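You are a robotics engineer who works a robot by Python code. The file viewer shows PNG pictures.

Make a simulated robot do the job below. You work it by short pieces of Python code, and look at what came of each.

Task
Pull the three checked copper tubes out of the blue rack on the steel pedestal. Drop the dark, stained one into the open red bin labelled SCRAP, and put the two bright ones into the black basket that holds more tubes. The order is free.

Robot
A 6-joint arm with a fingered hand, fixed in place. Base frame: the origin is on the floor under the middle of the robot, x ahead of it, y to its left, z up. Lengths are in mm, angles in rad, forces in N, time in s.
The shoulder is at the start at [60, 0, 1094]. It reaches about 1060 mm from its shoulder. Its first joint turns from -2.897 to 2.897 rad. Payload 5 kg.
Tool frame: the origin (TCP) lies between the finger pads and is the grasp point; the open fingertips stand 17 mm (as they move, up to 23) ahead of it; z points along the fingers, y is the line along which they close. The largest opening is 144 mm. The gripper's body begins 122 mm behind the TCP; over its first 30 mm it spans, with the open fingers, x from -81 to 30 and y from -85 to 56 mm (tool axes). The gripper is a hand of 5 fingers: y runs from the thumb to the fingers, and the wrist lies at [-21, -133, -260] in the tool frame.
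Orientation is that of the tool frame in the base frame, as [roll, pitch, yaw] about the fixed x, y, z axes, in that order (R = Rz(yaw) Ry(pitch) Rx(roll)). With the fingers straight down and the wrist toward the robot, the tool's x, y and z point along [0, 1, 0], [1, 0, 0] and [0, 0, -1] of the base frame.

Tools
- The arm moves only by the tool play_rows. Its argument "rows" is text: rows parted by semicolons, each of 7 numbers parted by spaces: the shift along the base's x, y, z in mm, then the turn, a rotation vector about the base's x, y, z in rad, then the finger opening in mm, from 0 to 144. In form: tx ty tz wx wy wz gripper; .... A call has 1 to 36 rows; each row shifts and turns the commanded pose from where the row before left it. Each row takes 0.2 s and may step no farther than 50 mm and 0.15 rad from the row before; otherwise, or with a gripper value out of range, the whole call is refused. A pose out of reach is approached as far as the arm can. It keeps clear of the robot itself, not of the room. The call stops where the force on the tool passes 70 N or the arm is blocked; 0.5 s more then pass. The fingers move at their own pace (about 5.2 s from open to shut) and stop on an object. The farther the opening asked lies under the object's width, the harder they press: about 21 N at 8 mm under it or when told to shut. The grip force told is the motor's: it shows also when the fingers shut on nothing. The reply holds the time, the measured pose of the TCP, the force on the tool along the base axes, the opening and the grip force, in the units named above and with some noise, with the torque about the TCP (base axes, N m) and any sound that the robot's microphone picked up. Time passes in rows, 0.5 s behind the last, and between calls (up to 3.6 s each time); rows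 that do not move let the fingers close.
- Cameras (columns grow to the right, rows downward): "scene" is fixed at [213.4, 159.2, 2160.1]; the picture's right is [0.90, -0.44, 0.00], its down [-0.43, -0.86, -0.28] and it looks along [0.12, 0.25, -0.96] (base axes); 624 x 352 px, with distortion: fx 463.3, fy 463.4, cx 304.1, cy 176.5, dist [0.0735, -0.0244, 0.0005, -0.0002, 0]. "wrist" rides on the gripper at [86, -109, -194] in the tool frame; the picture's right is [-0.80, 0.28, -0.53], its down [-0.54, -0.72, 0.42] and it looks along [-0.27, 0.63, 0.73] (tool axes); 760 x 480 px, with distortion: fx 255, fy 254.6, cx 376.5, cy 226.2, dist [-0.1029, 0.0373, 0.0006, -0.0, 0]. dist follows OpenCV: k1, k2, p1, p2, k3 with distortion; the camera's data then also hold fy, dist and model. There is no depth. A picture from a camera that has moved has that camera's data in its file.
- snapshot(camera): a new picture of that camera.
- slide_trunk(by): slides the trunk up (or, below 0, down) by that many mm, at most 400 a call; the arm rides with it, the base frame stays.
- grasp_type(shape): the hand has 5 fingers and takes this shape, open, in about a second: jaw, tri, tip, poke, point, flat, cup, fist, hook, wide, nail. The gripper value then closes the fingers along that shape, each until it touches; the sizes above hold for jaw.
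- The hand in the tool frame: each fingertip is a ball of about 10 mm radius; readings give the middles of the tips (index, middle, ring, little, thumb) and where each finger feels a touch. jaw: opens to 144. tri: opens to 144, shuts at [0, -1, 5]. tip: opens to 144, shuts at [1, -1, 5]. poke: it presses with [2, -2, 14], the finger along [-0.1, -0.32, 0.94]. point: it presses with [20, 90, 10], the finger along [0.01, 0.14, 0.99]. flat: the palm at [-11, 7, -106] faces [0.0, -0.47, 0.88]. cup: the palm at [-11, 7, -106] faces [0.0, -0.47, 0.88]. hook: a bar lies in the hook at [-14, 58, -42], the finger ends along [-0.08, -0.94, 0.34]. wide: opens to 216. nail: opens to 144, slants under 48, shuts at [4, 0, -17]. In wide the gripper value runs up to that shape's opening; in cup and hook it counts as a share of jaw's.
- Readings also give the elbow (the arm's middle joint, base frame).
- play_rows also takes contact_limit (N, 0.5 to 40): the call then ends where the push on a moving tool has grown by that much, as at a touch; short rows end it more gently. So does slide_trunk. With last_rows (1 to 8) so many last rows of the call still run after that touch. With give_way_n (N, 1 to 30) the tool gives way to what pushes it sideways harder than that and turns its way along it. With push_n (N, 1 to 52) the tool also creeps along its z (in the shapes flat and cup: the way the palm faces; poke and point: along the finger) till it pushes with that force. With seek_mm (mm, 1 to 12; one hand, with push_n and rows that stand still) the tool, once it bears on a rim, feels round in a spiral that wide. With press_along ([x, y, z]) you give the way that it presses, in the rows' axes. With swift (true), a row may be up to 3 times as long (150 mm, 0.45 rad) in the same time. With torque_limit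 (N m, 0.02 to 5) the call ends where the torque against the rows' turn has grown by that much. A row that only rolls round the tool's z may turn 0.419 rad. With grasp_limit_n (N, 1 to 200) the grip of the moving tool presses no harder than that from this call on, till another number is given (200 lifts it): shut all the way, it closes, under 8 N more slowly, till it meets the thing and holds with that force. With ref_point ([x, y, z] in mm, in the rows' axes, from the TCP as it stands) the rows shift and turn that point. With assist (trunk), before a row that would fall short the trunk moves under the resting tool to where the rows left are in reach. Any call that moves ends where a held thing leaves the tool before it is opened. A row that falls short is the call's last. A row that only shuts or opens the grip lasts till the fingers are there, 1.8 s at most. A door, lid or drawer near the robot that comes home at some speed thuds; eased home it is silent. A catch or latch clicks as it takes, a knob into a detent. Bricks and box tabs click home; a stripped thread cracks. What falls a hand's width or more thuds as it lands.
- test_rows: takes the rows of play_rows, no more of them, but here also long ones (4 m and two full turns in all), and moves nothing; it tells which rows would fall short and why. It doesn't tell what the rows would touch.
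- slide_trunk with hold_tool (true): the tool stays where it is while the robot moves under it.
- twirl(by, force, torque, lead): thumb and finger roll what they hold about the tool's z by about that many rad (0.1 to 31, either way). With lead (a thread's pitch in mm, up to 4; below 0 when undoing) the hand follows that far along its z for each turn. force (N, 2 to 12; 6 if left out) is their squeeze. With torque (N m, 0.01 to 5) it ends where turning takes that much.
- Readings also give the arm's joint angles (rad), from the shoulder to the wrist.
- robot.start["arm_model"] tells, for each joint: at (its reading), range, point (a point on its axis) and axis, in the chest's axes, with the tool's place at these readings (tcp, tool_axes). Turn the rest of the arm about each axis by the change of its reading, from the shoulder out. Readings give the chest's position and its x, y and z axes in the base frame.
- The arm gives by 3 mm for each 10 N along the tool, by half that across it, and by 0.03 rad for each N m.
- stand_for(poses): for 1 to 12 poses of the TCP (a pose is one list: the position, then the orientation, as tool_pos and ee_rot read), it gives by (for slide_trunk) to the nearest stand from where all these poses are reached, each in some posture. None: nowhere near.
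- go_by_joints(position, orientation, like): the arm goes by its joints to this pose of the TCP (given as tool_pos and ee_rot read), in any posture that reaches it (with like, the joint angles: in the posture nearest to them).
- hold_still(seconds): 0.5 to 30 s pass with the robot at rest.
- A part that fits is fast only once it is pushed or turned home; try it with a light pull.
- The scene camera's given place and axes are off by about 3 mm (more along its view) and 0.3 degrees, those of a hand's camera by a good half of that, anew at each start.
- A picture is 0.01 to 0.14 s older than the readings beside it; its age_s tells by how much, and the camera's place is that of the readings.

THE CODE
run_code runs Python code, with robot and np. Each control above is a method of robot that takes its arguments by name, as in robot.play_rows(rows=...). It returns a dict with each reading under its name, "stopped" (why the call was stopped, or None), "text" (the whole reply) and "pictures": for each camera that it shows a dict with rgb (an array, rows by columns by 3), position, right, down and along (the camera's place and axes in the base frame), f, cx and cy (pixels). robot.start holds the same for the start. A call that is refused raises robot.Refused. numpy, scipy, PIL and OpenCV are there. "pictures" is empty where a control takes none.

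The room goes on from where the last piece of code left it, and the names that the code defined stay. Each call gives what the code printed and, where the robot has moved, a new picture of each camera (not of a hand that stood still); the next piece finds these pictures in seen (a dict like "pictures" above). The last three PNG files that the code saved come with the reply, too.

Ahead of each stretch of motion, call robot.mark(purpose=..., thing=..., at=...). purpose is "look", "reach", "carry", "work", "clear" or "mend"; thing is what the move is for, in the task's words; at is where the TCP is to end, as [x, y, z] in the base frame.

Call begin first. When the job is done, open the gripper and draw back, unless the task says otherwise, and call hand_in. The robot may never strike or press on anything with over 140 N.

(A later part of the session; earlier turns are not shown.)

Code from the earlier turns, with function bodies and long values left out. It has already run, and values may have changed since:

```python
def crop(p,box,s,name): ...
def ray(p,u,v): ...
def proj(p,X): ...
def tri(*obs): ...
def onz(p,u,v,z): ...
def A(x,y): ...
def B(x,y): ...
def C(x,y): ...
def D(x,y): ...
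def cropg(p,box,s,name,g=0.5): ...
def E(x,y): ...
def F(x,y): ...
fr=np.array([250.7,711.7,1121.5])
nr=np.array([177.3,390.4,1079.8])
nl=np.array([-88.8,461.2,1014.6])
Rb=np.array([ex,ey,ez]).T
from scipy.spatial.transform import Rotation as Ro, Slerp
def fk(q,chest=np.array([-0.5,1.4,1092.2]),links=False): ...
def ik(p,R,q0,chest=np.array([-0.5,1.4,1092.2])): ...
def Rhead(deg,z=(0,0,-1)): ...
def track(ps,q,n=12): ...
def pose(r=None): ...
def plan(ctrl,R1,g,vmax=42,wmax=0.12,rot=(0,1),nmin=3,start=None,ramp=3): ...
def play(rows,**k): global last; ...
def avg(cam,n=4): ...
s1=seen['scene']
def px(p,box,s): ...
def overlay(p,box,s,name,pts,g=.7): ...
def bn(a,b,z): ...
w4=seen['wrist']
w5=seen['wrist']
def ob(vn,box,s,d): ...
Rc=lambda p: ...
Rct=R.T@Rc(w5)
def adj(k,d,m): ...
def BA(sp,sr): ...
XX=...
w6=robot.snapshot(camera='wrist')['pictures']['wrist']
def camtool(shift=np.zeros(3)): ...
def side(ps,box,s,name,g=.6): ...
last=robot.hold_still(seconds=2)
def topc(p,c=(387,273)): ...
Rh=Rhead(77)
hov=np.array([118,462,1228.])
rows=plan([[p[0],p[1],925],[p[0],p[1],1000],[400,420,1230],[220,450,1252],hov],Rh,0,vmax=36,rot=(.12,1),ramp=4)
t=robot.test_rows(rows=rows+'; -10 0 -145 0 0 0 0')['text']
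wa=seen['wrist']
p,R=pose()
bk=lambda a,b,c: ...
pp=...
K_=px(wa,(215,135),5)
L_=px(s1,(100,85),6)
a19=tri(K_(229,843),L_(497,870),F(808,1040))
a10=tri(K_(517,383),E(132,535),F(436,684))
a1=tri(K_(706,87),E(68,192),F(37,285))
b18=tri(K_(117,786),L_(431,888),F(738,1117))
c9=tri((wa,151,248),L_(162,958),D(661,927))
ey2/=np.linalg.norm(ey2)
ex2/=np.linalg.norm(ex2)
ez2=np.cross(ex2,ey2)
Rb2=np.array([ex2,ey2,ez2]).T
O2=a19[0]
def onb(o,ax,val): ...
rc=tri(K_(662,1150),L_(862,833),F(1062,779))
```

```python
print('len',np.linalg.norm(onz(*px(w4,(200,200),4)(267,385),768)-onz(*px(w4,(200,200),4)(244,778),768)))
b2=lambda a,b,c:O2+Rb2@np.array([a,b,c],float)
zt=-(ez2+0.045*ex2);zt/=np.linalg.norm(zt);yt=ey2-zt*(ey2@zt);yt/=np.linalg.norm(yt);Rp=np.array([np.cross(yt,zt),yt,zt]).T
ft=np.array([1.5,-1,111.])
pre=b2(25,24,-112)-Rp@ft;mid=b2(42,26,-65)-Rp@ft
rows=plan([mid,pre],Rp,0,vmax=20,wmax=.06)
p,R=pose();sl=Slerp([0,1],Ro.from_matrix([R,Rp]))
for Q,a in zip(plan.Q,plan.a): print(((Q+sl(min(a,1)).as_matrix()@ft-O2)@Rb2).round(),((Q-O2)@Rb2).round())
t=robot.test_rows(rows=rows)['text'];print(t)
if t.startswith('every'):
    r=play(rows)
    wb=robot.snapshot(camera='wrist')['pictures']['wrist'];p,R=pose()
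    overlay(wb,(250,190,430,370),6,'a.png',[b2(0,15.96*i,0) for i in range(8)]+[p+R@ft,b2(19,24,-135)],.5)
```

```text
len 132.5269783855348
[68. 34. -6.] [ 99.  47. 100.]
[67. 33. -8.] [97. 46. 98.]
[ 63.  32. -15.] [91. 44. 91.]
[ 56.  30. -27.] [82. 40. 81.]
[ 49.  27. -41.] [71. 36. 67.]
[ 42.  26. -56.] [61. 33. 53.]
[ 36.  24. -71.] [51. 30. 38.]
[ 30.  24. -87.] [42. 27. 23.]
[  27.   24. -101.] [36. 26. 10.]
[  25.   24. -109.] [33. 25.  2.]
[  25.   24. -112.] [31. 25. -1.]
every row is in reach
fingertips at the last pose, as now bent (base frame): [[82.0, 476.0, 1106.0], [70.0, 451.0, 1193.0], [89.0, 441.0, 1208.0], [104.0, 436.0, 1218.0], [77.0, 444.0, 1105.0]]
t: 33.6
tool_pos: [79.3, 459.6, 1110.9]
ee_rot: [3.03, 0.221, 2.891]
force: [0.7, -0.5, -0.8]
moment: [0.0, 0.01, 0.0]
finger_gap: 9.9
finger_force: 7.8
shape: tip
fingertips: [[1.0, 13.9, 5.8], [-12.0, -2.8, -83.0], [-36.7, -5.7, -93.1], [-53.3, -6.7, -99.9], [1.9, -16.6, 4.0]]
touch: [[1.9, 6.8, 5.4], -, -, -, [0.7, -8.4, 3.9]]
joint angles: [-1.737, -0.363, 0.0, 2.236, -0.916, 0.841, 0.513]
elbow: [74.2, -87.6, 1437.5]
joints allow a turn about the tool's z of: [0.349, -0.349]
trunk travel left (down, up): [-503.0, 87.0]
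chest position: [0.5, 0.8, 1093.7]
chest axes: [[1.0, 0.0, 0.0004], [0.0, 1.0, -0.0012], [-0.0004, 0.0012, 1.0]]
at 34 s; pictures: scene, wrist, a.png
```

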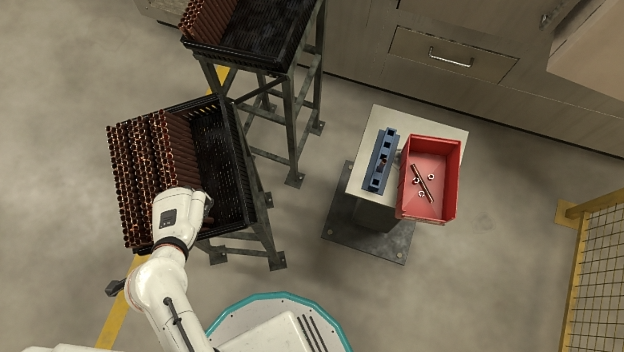

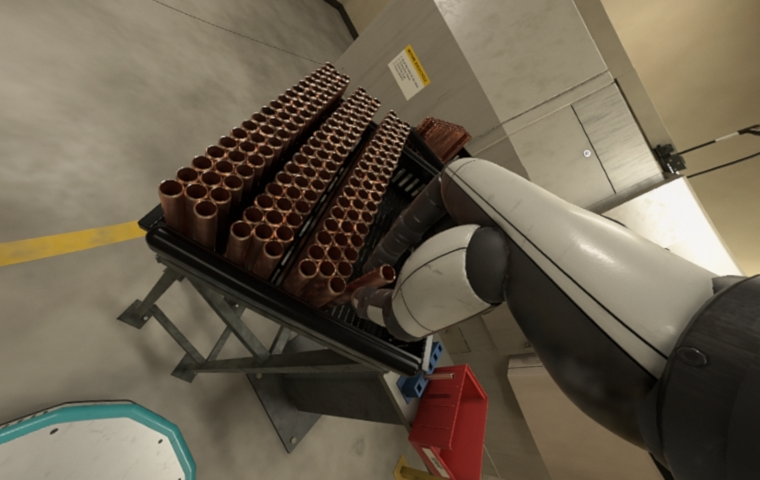

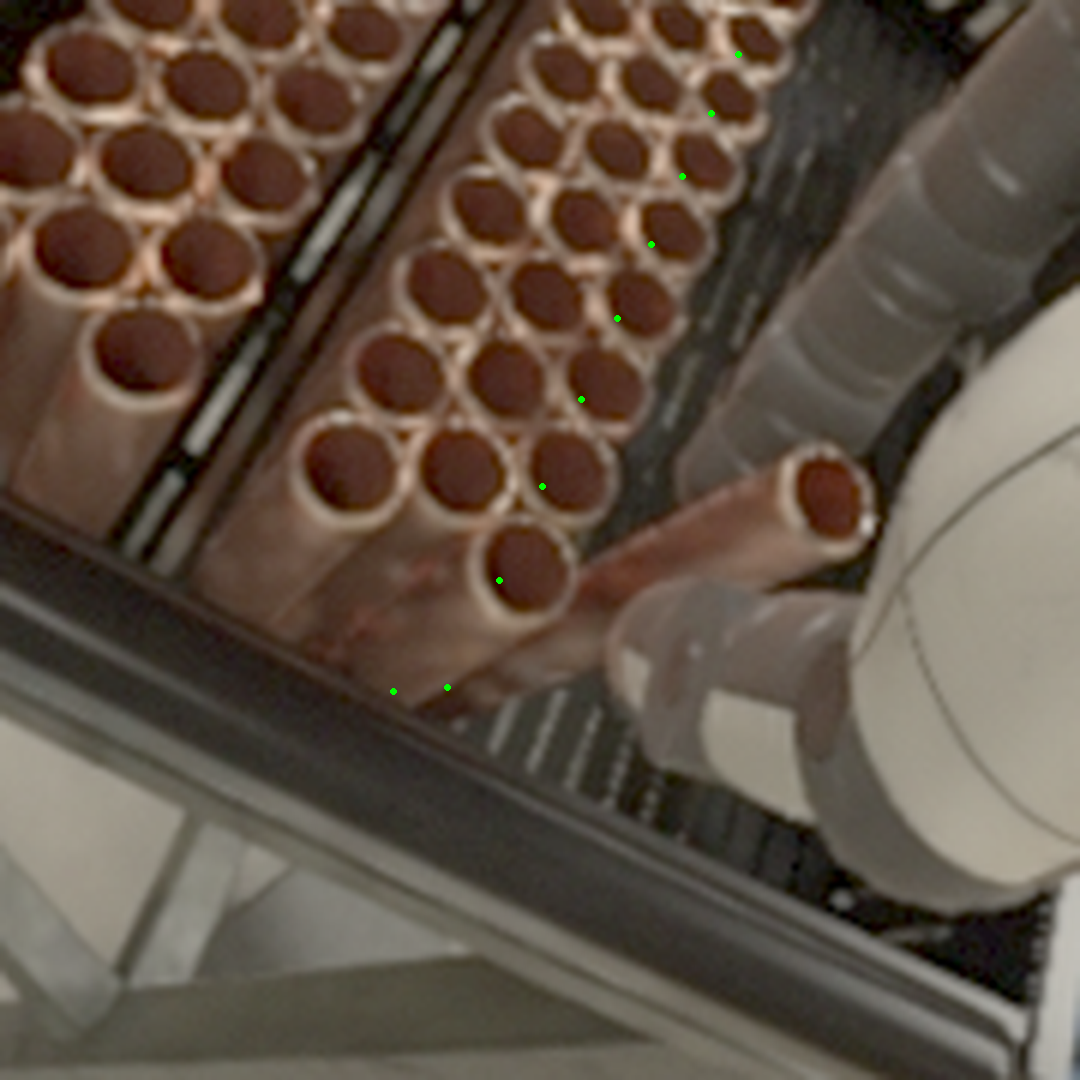

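```python
M_=px(wb,(250,190),6)
X,e=tri(K_(229,843),M_(526,570));dO=(X-O2)@Rb2;print(X,e,dO)
X,e=tri(K_(229,843),M_(526,570),F(808,1040),L_(497,870));print(X,e,(X-O2)@Rb2)
p,R=pose();print((p+R@ft-O2)@Rb2)
rws=[]
for i in range(10):
    d=-3.5*ez2+(-1.0*ex2 if i<3 else 0)
    rws.append('%.2f %.2f %.2f 0 0 0 0'%tuple(d))
r=play('; '.join(rws),contact_limit=2.5)
wc=robot.snapshot(camera='wrist')['pictures']['wrist'];p,R=pose();print((p+R@ft-O2)@Rb2)
overlay(wc,(270,190,450,370),6,'a.png',[p+R@ft],.5)
```

```text
[  45.7  445.1 1105.7] [0.4, 0.4] [2.16032837 1.23686645 3.85397752]
[  44.5  444.5 1105.1] [1.4, 1.4, 2.0, 3.3] [1.03205938 0.31861635 3.64463126]
[  24.42467541   22.47268637 -112.10160768]
t: 35.6
tool_pos: [82.5, 461.9, 1090.5]
ee_rot: [3.025, 0.225, 2.889]
force: [-0.8, 0.9, 1.1]
moment: [0.01, 0.01, -0.02]
finger_gap: 10.6
finger_force: 8.9
shape: tip
fingertips: [[1.0, 13.9, 5.8], [-12.0, -2.8, -83.0], [-36.7, -5.7, -93.1], [-53.3, -6.7, -99.9], [-0.6, -17.4, 4.0]]
touch: [[1.6, 7.1, 5.8], -, -, -, [0.6, -8.0, 4.0]]
joint angles: [-1.724, -0.342, 0.0, 2.271, -0.944, 0.78, 0.581]
elbow: [72.6, -80.7, 1441.3]
joints allow a turn about the tool's z of: [0.349, -0.175]
trunk travel left (down, up): [-503.0, 87.0]
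chest position: [0.5, 0.7, 1093.7]
chest axes: [[1.0, 0.0, 0.0005], [0.0, 1.0, -0.0011], [-0.0005, 0.0011, 1.0]]
stopped in row 8: the force on the tool changed by as much as was asked; the commanded pose now lies on the row's line, as far along as the tool got
[  21.889959     23.70355881 -132.67971095]
at 36 s; pictures: scene, wrist, a.png
```

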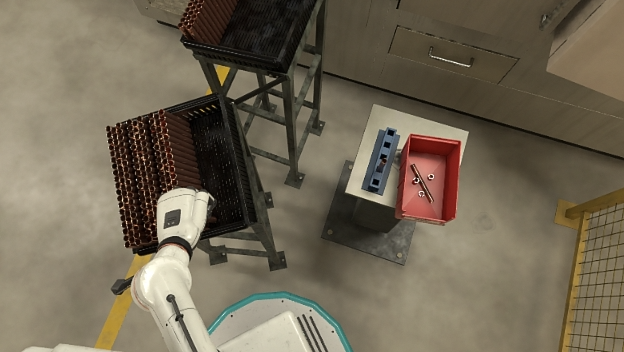

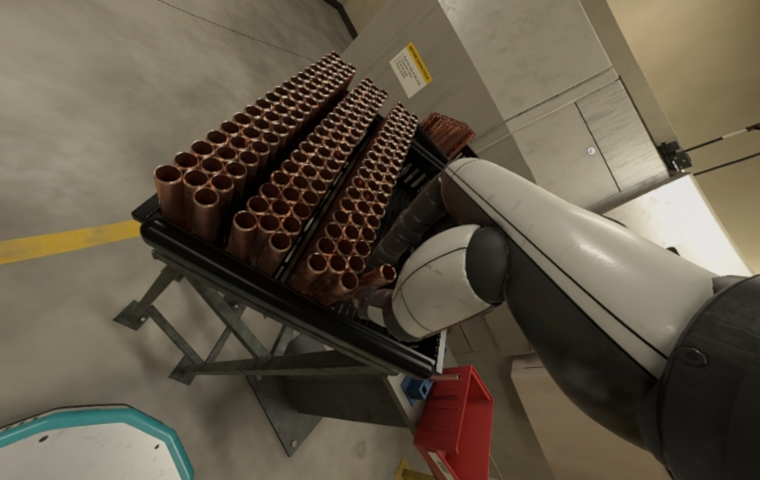

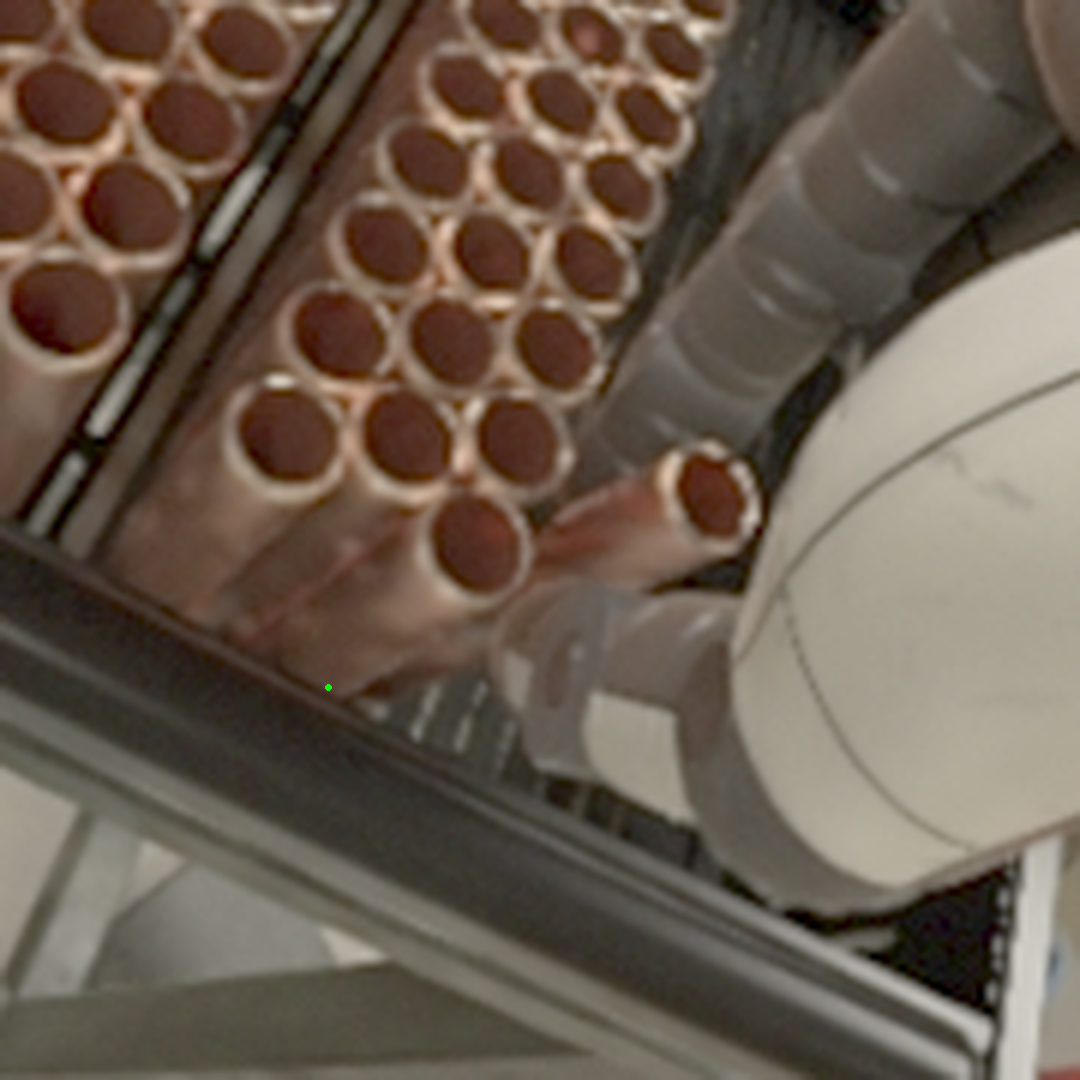

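```python
p,R=pose();place1=p.copy()
robot.mark(purpose='clear',thing='first bright tube in the black basket',at=(p+70*ez2+12*ex2).tolist())
r=play('0 0 0 0 0 0 30')
wd=robot.snapshot(camera='wrist')['pictures']['wrist']
cropg(wd,(270,190,450,370),6,'a.png',.5)
```

```text
t: 37.4
tool_pos: [82.5, 462.9, 1090.1]
ee_rot: [3.025, 0.225, 2.889]
force: [0.5, -0.1, 0.1]
mean force: [-0.13, -0.12, 0.37]
moment: [0.01, -0.02, -0.01]
finger_gap: 29.5
finger_force: 0.1
shape: tip
fingertips: [[-0.3, 24.4, 6.0], [-11.0, -5.9, -68.0], [-35.5, -10.1, -78.9], [-51.7, -11.2, -88.0], [0.2, -27.1, 4.0]]
joint angles: [-1.728, -0.344, 0.0, 2.274, -0.946, 0.782, 0.583]
elbow: [73.1, -84.9, 1439.8]
joints allow a turn about the tool's z of: [0.349, -0.175]
trunk travel left (down, up): [-503.0, 87.0]
chest position: [0.5, 0.7, 1093.7]
chest axes: [[1.0, 0.0, 0.0004], [0.0, 1.0, -0.0011], [-0.0004, 0.0011, 1.0]]
at 37 s; pictures: scene, wrist, a.png
```

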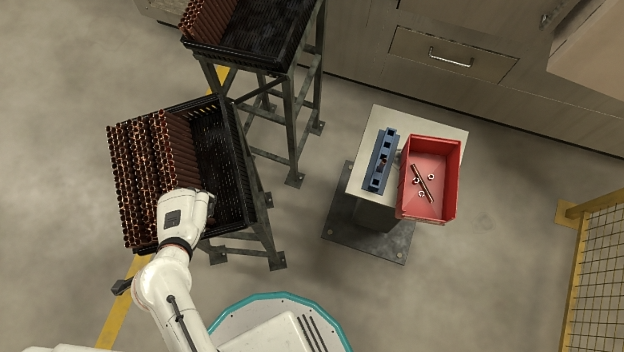

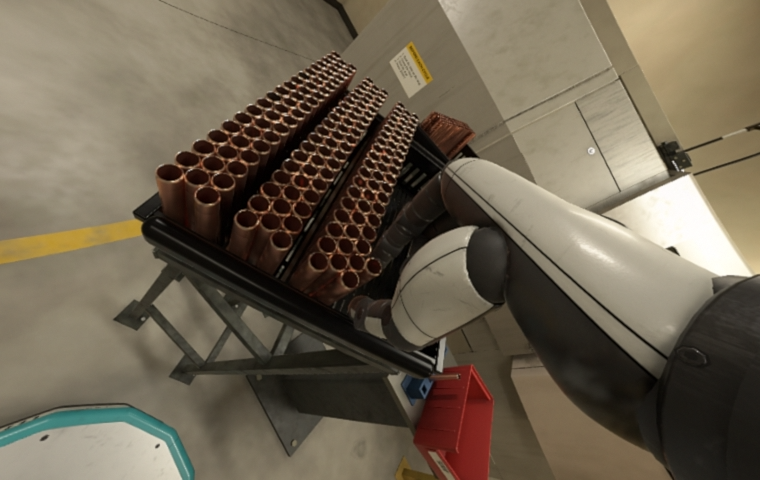

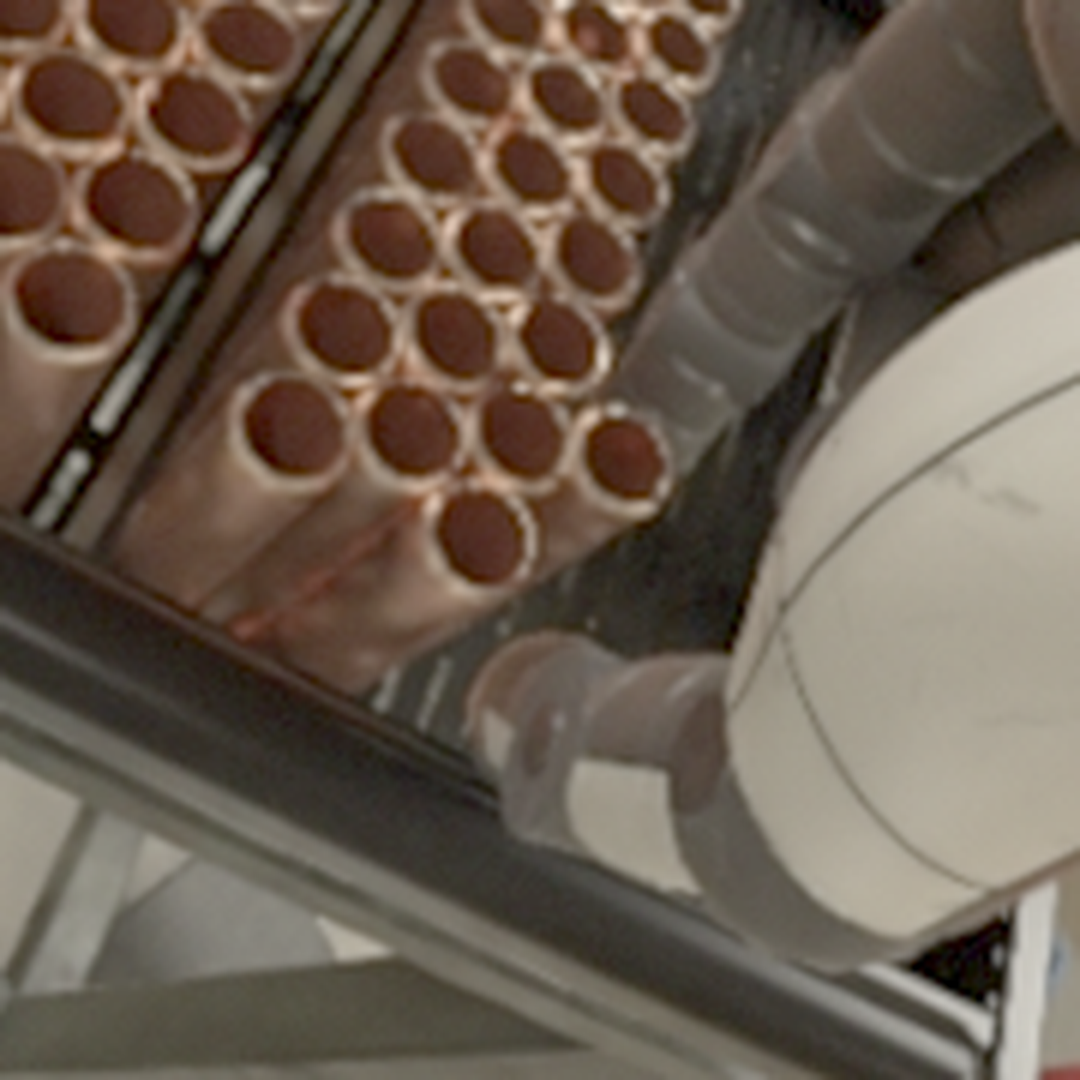

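```python
p,R=pose()
up=p+70*ez2+22*ex2
R2=Rhead(80);g2=np.array([600.4,430.2,871.5])
rows1=plan([p+40*ez2+4*ex2,up],R,30,vmax=24)
rows2=plan([[200,452,1195],[420,440,1120],[g2[0],g2[1],1000],[g2[0],g2[1],922]],R2,36,vmax=44,start=(up,R),rot=(0,.8))
print(plan.Q.round())
t=robot.test_rows(rows=rows1+'; '+rows2+'; 0 0 -51 0 0 0 30')['text'];print(t)
if t.startswith('every'):
    r=play(rows1)
    robot.mark(purpose='reach',thing='second bright copper tube',at=g2.tolist())
    r=play(rows2)
    we=robot.snapshot(camera='wrist')['pictures']['wrist'];p,R=pose()
    tips=np.array(last['fingertips'])@R.T+p
    overlay(we,(305,235,415,335),10,'a.png',[XX['t2'],XX['h5'],tips[0],tips[4]],.6)
    cropg(robot.snapshot(camera='scene')['pictures']['scene'],(140,170,260,260),8,'b.png',.6)
    cropg(we,(260,290,520,480),4,'c.png',.8)
```

```text
[[  83.  455. 1163.]
 [  90.  454. 1165.]
 [ 110.  454. 1169.]
 [ 145.  453. 1175.]
 [ 186.  452. 1178.]
 [ 228.  450. 1176.]
 [ 269.  448. 1169.]
 [ 309.  446. 1158.]
 [ 348.  444. 1144.]
 [ 387.  442. 1128.]
 [ 425.  440. 1110.]
 [ 461.  438. 1090.]
 [ 497.  436. 1069.]
 [ 531.  434. 1045.]
 [ 562.  432. 1016.]
 [ 586.  431.  982.]
 [ 597.  430.  950.]
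 [ 600.  430.  929.]
 [ 600.  430.  922.]]
every row is in reach
fingertips at the last pose, as now bent (base frame): [[604.0, 455.0, 865.0], [611.0, 422.0, 939.0], [634.0, 414.0, 950.0], [649.0, 409.0, 959.0], [595.0, 403.0, 867.0]]
t: 38.9
tool_pos: [83.6, 454.7, 1164.2]
ee_rot: [3.023, 0.223, 2.889]
force: [-0.5, 0.7, -0.2]
moment: [0.0, -0.02, 0.01]
finger_gap: 31.2
finger_force: 0.0
shape: tip
fingertips: [[2.3, 24.8, 6.0], [-14.0, -4.8, -65.8], [-35.5, -10.1, -78.9], [-51.7, -11.2, -88.0], [0.2, -27.1, 4.0]]
joint angles: [-1.73, -0.407, 0.0, 2.142, -0.867, 0.963, 0.354]
elbow: [76.5, -101.2, 1433.0]
joints allow a turn about the tool's z of: [0.349, -2.269]
trunk travel left (down, up): [-503.0, 87.0]
chest position: [0.5, 0.6, 1093.7]
chest axes: [[1.0, 0.0, 0.0004], [0.0, 1.0, -0.001], [-0.0004, 0.001, 1.0]]
t: 43.7
tool_pos: [599.0, 430.4, 921.2]
ee_rot: [-3.141, 0.002, 2.965]
force: [-0.2, -0.9, -0.3]
moment: [0.0, -0.03, 0.0]
finger_gap: 42.9
finger_force: 0.0
shape: tip
fingertips: [[10.0, 28.2, 5.6], [-21.0, -5.6, -67.0], [-36.9, -9.8, -78.1], [-51.7, -11.2, -88.0], [0.5, -29.7, 4.4]]
joint angles: [-0.501, 0.621, 0.0, 1.485, 0.532, 0.873, -1.62]
elbow: [269.8, 114.9, 1359.5]
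joints allow a turn about the tool's z of: [0.524, -1.047]
trunk travel left (down, up): [-503.0, 87.0]
chest position: [1.9, 1.6, 1093.7]
chest axes: [[1.0, 0.0, -0.0012], [0.0, 1.0, -0.0015], [0.0012, 0.0015, 1.0]]
at 45 s; pictures: scene, wrist, a.png, b.png, c.png
```

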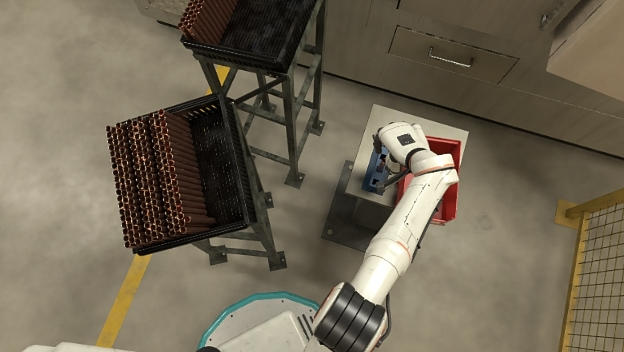

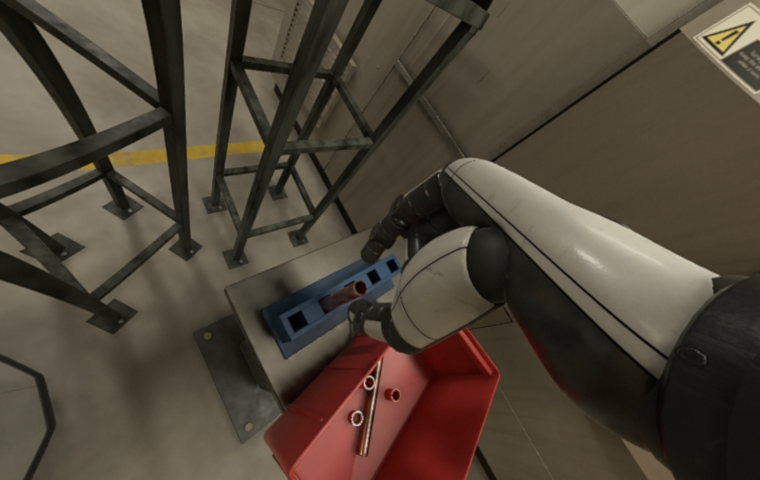

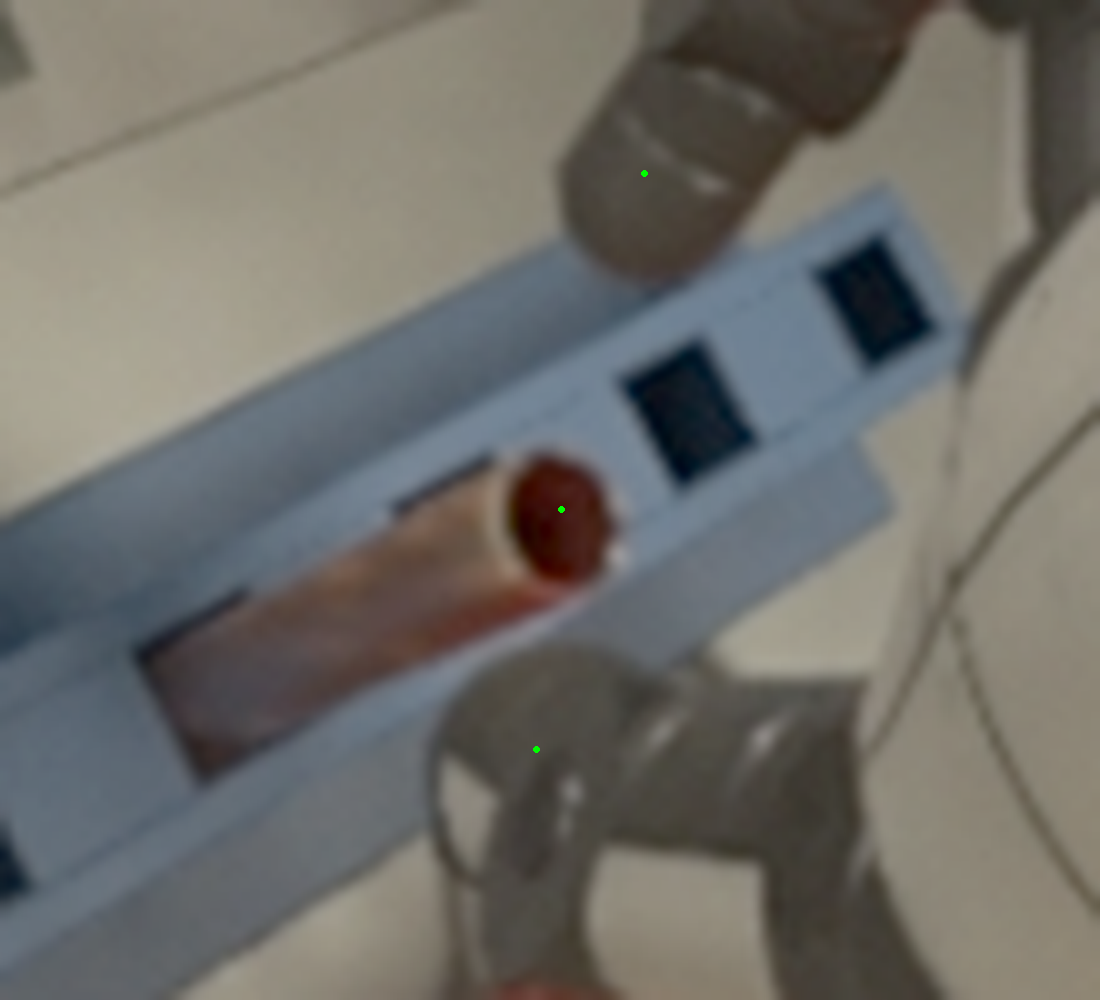

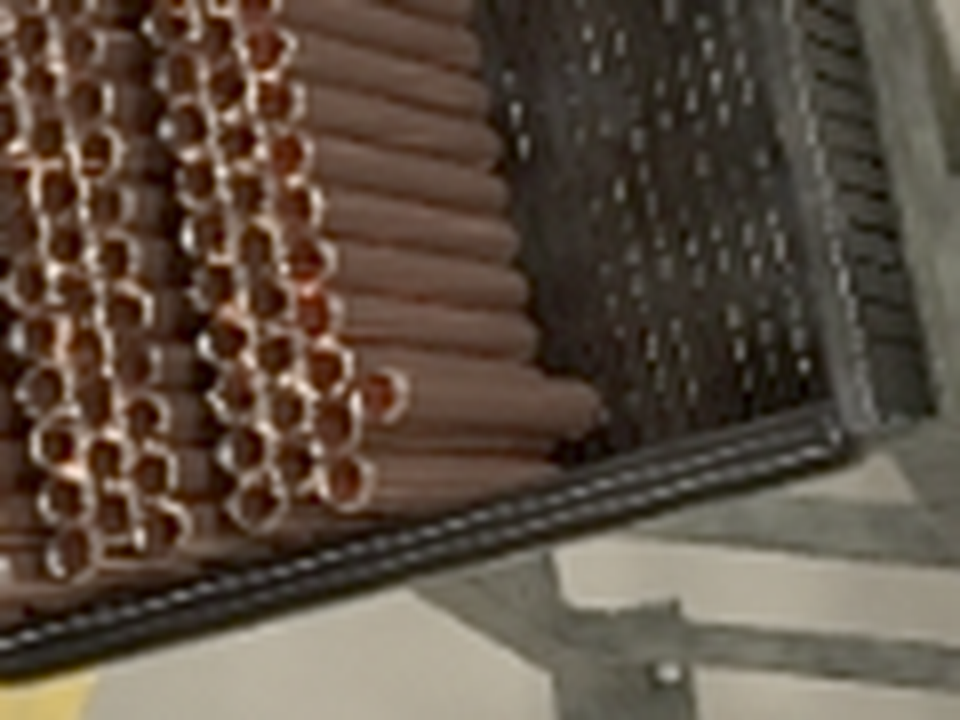

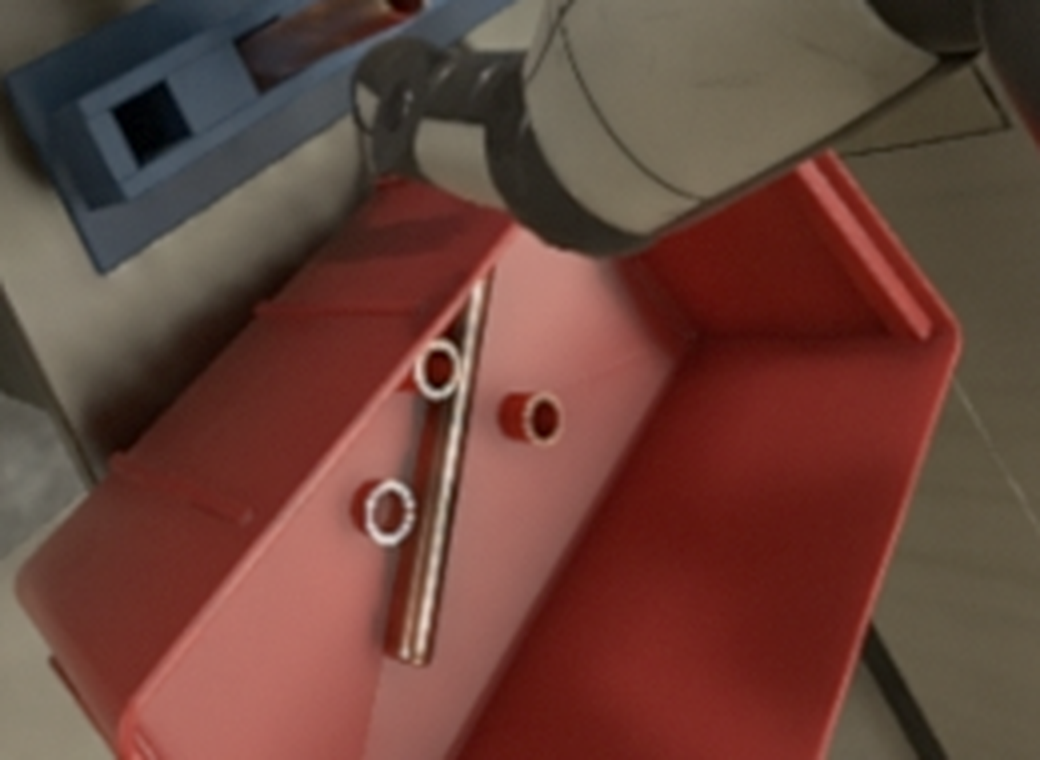

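```python
last=robot.hold_still(seconds=0.5);print(last['text'])
wf=robot.snapshot(camera='wrist')['pictures']['wrist']
side([w5,we,wf],(340,150,480,330),4,'a.png',.5)
```

```text
t: 47.6
tool_pos: [599.8, 430.6, 921.7]
ee_rot: [-3.139, 0.002, 2.965]
force: [0.1, -0.2, 0.2]
mean force: [-0.05, 0.24, 0.35]
moment: [0.03, 0.01, -0.03]
finger_gap: 42.9
finger_force: 0.2
shape: tip
fingertips: [[10.0, 28.2, 5.6], [-21.0, -5.6, -67.0], [-38.2, -9.3, -78.3], [-51.7, -11.2, -88.0], [0.5, -29.7, 4.4]]
joint angles: [-0.501, 0.621, 0.0, 1.485, 0.531, 0.873, -1.618]
elbow: [268.3, 111.2, 1360.6]
trunk travel left (down, up): [-503.0, 87.0]
chest position: [1.9, 1.6, 1093.7]
chest axes: [[1.0, 0.0, -0.0012], [0.0, 1.0, -0.0015], [0.0012, 0.0015, 1.0]]
at 48 s; pictures: scene, wrist, a.png
```

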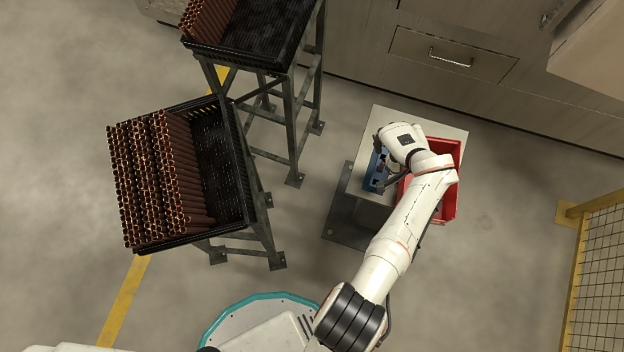

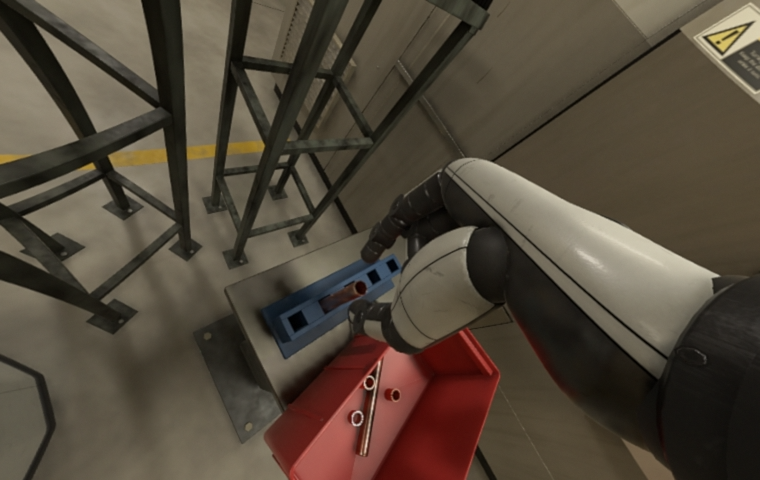

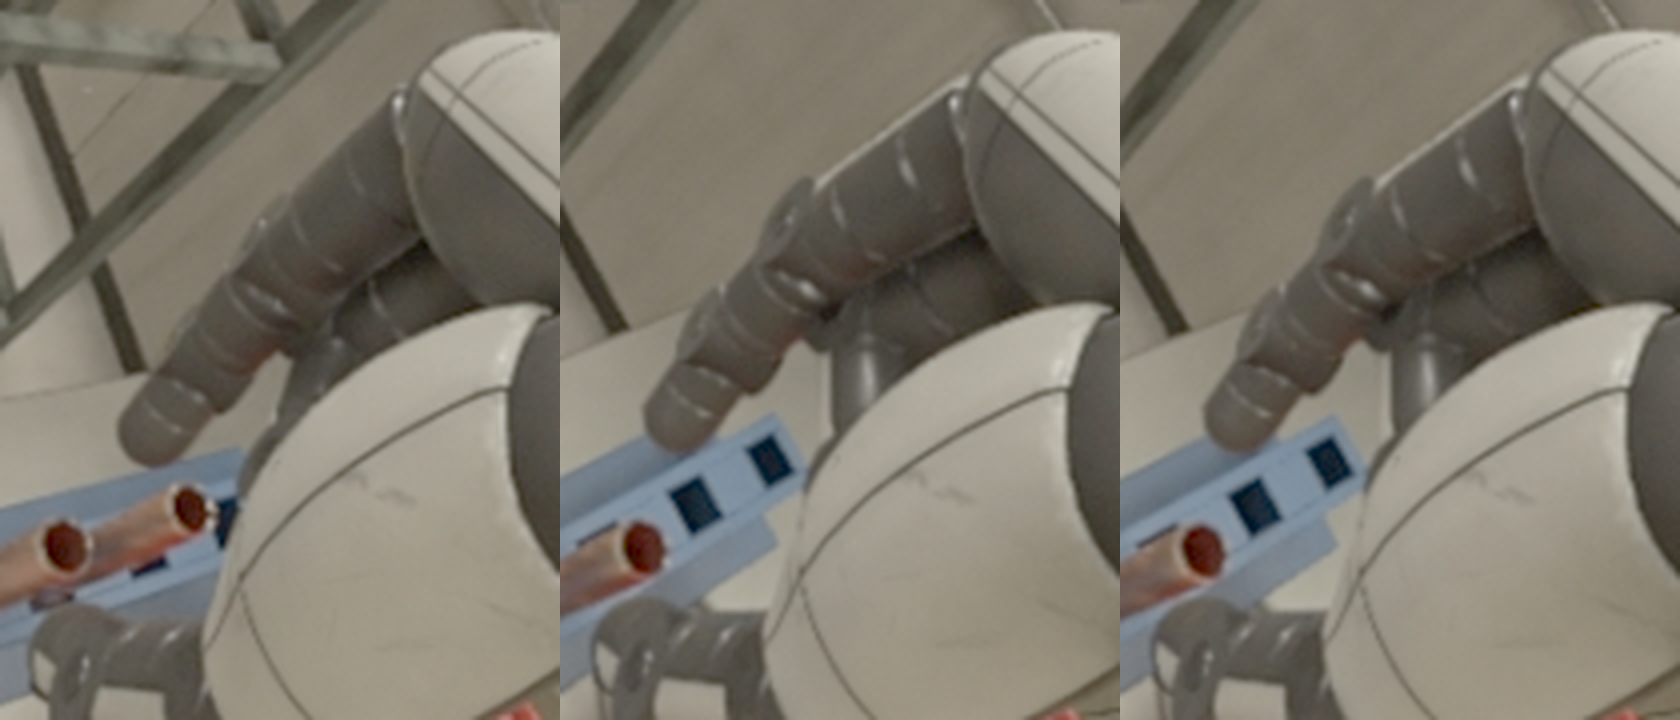

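```python
def tube_in_tool(pic,uv,ztop=897):
    X=onz(pic,*uv,ztop);Xc=Rc(pic).T@(X-pic['position']);return (Rct@Xc+camtool()['position']).round(1)
print('first before',tube_in_tool(w5,px(w5,(305,235),10)(511,518)[1:]),'first at grasp',tube_in_tool(w6,topc(w6)[0]))
e=tube_in_tool(we,px(we,(305,235),10)(562,519)[1:]);e2=tube_in_tool(wf,topc(wf,(360,287))[0]);print('now',e,e2)
ref=tube_in_tool(w6,topc(w6)[0])+np.array([-1,0,0])
p,R=pose();dd=R@np.r_[((e+e2)/2-ref)[:2],0];print(dd)
if np.linalg.norm(dd)<5:
    r=play('%.2f %.2f -7 0 0 0 28; %.2f %.2f -15 0 0 0 28; 0 0 -15 0 0 0 28; 0 0 -10 0 0 0 28; 0 0 -3 0 0 0 28'%(dd[0]*.6,dd[1]*.6,dd[0]*.4,dd[1]*.4))
    wg=robot.snapshot(camera='wrist')['pictures']['wrist']
    side([w6,wg],(325,240,405,330),8,'a.png');print(topc(w6),topc(wg),tube_in_tool(wg,topc(wg)[0]))
```

```text
first before [ 2.2 -0.1 26.6] first at grasp [ -0.4   0.1 -25.5]
now [-1.9  1.2 23.7] [-2.5  1.  25.4]
[ 0.96323758  0.84390306 -0.00099265]
t: 51.7
tool_pos: [600.9, 430.7, 872.1]
ee_rot: [-3.139, 0.002, 2.965]
force: [0.7, 0.5, -0.8]
moment: [0.01, 0.01, -0.02]
finger_gap: 38.3
finger_force: 3.1
shape: tip
fingertips: [[9.6, 29.4, 6.0], [-19.9, -5.8, -68.3], [-37.6, -10.8, -77.7], [-51.7, -11.2, -88.0], [-0.2, -24.0, 4.0]]
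joint angles: [-0.499, 0.693, 0.0, 1.499, 0.621, 0.803, -1.695]
elbow: [283.8, 124.0, 1342.7]
joints allow a turn about the tool's z of: [0.524, -1.047]
trunk travel left (down, up): [-503.0, 87.0]
chest position: [2.0, 1.6, 1093.7]
chest axes: [[1.0, 0.0, -0.0013], [0.0, 1.0, -0.0015], [0.0013, 0.0015, 1.0]]
(array([387.37, 272.53]), np.int32(7524)) (array([387.05, 272.25]), np.int32(7863)) [  0.3  -0.3 -26.1]
at 52 s; pictures: scene, wrist, a.png
```

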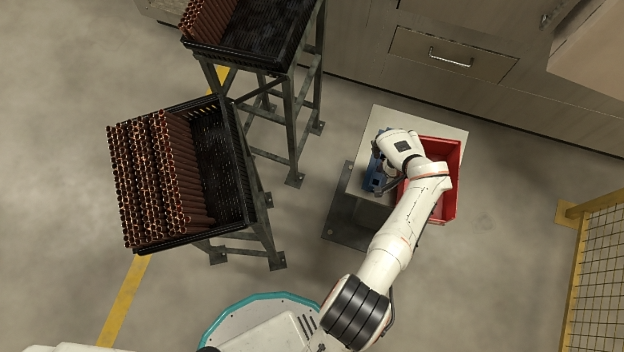

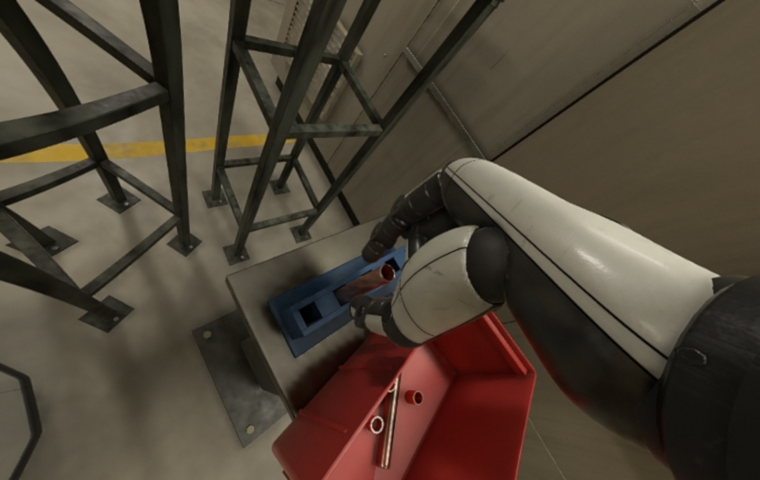

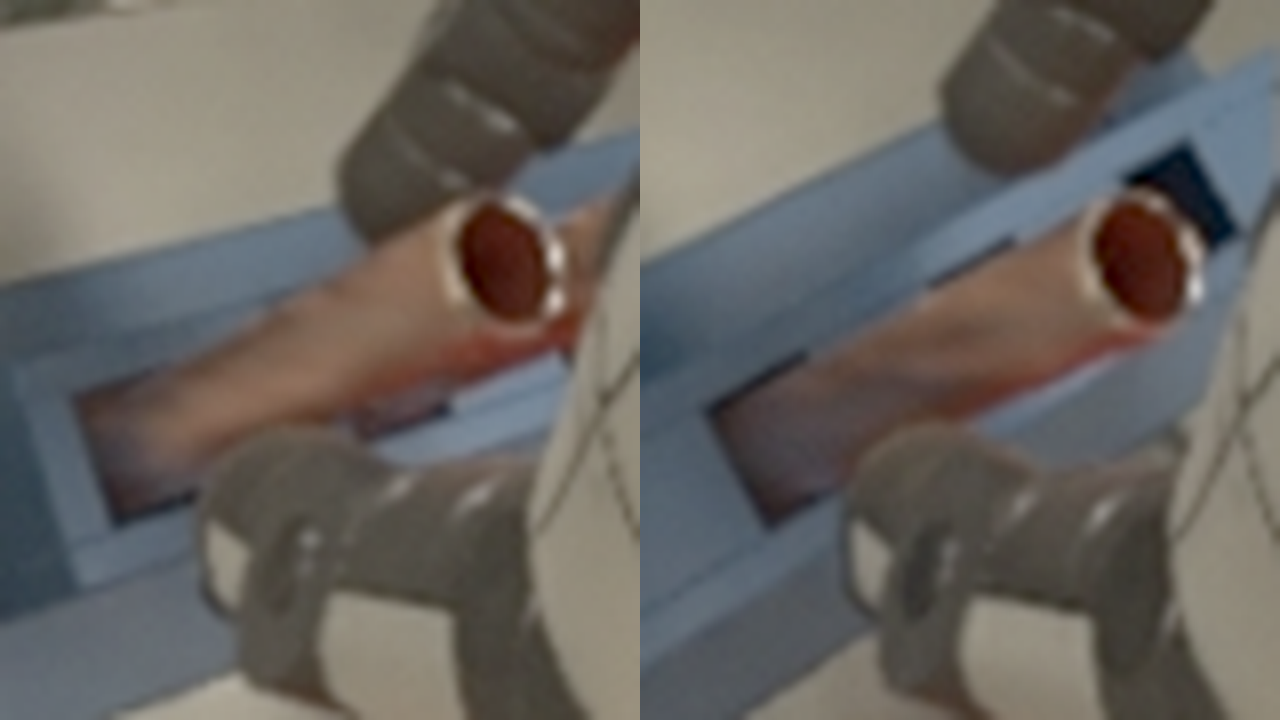

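```python
p,R=pose()
robot.mark(purpose='mend',thing='free the stuck index finger before pinching the second bright tube',at=p.tolist())
r=play('0 0 0 0 0 0 66')
wh=robot.snapshot(camera='wrist')['pictures']['wrist']
side([w6,wg,wh],(340,150,480,330),4,'a.png',.5)
```

```text
t: 53.9
tool_pos: [601.0, 430.8, 872.2]
ee_rot: [-3.139, 0.002, 2.965]
force: [-0.4, -0.2, -0.3]
mean force: [0.13, 0.1, -0.02]
moment: [0.01, 0.02, 0.0]
finger_gap: 68.1
finger_force: 0.1
shape: tip
fingertips: [[7.5, 43.2, 6.2], [-20.3, -6.1, -67.0], [-37.6, -10.8, -77.7], [-51.7, -11.2, -88.0], [-0.1, -45.2, 5.5]]
joint angles: [-0.499, 0.693, 0.0, 1.499, 0.621, 0.801, -1.693]
elbow: [283.8, 124.0, 1342.7]
joints allow a turn about the tool's z of: [0.524, -1.047]
trunk travel left (down, up): [-503.0, 87.0]
chest position: [2.0, 1.6, 1093.7]
chest axes: [[1.0, 0.0, -0.0013], [0.0, 1.0, -0.0015], [0.0013, 0.0015, 1.0]]
at 54 s; pictures: scene, wrist, a.png
```

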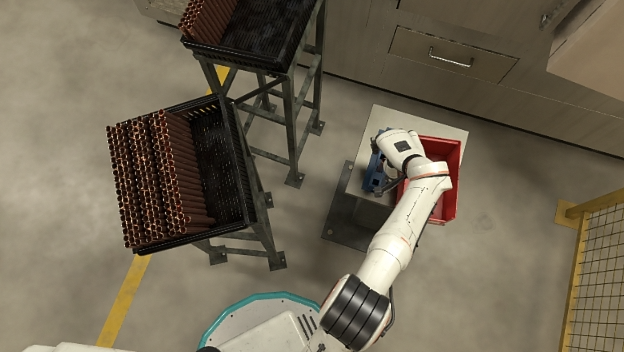

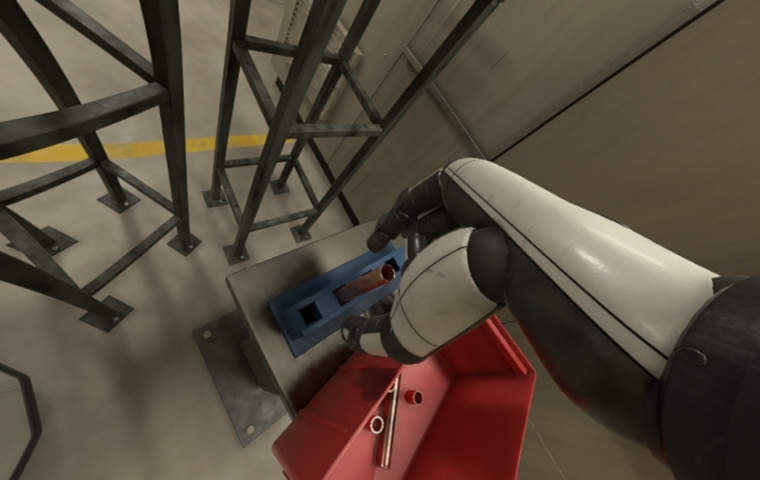

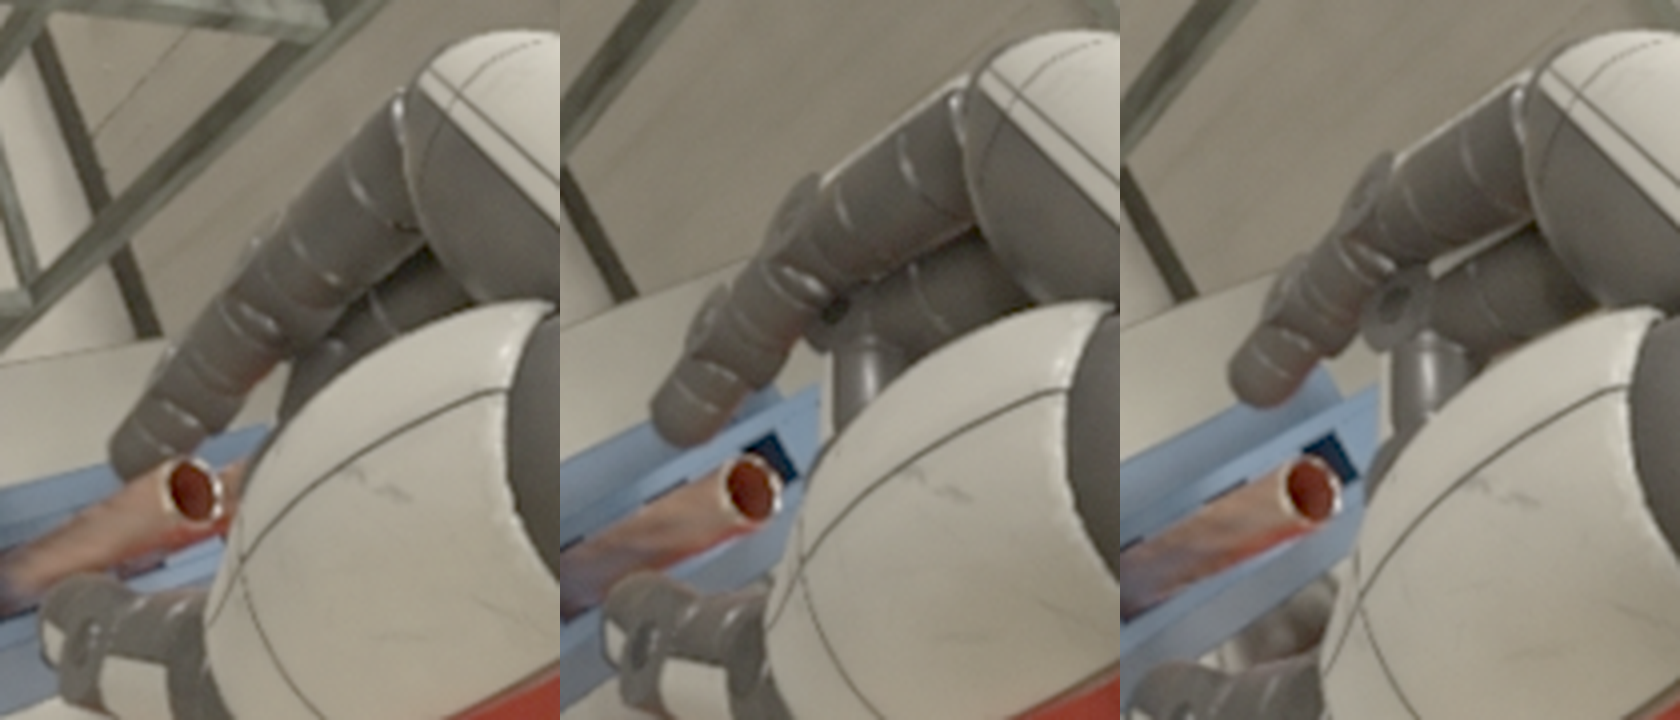

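```python
last=robot.grasp_type(shape='tip');print(last['text'])
wi=robot.snapshot(camera='wrist')['pictures']['wrist']
side([wh,wi],(340,150,480,330),5,'a.png',.5)
```

```text
t: 54.8
tool_pos: [601.0, 430.8, 872.2]
ee_rot: [-3.139, 0.002, 2.965]
force: [-0.3, -0.6, 0.1]
moment: [-0.03, 0.0, 0.04]
finger_gap: 132.7
finger_force: 0.0
shape: tip
fingertips: [[4.4, 77.2, 5.6], [-20.4, -5.6, -68.7], [-37.6, -10.8, -77.7], [-51.7, -11.2, -88.0], [-0.3, -77.1, 4.0]]
joint angles: [-0.499, 0.693, 0.0, 1.499, 0.621, 0.801, -1.693]
elbow: [283.8, 124.0, 1342.7]
trunk travel left (down, up): [-503.0, 87.0]
chest position: [2.0, 1.6, 1093.7]
chest axes: [[1.0, 0.0, -0.0013], [0.0, 1.0, -0.0015], [0.0013, 0.0015, 1.0]]
at 55 s; pictures: scene, wrist, a.png
```

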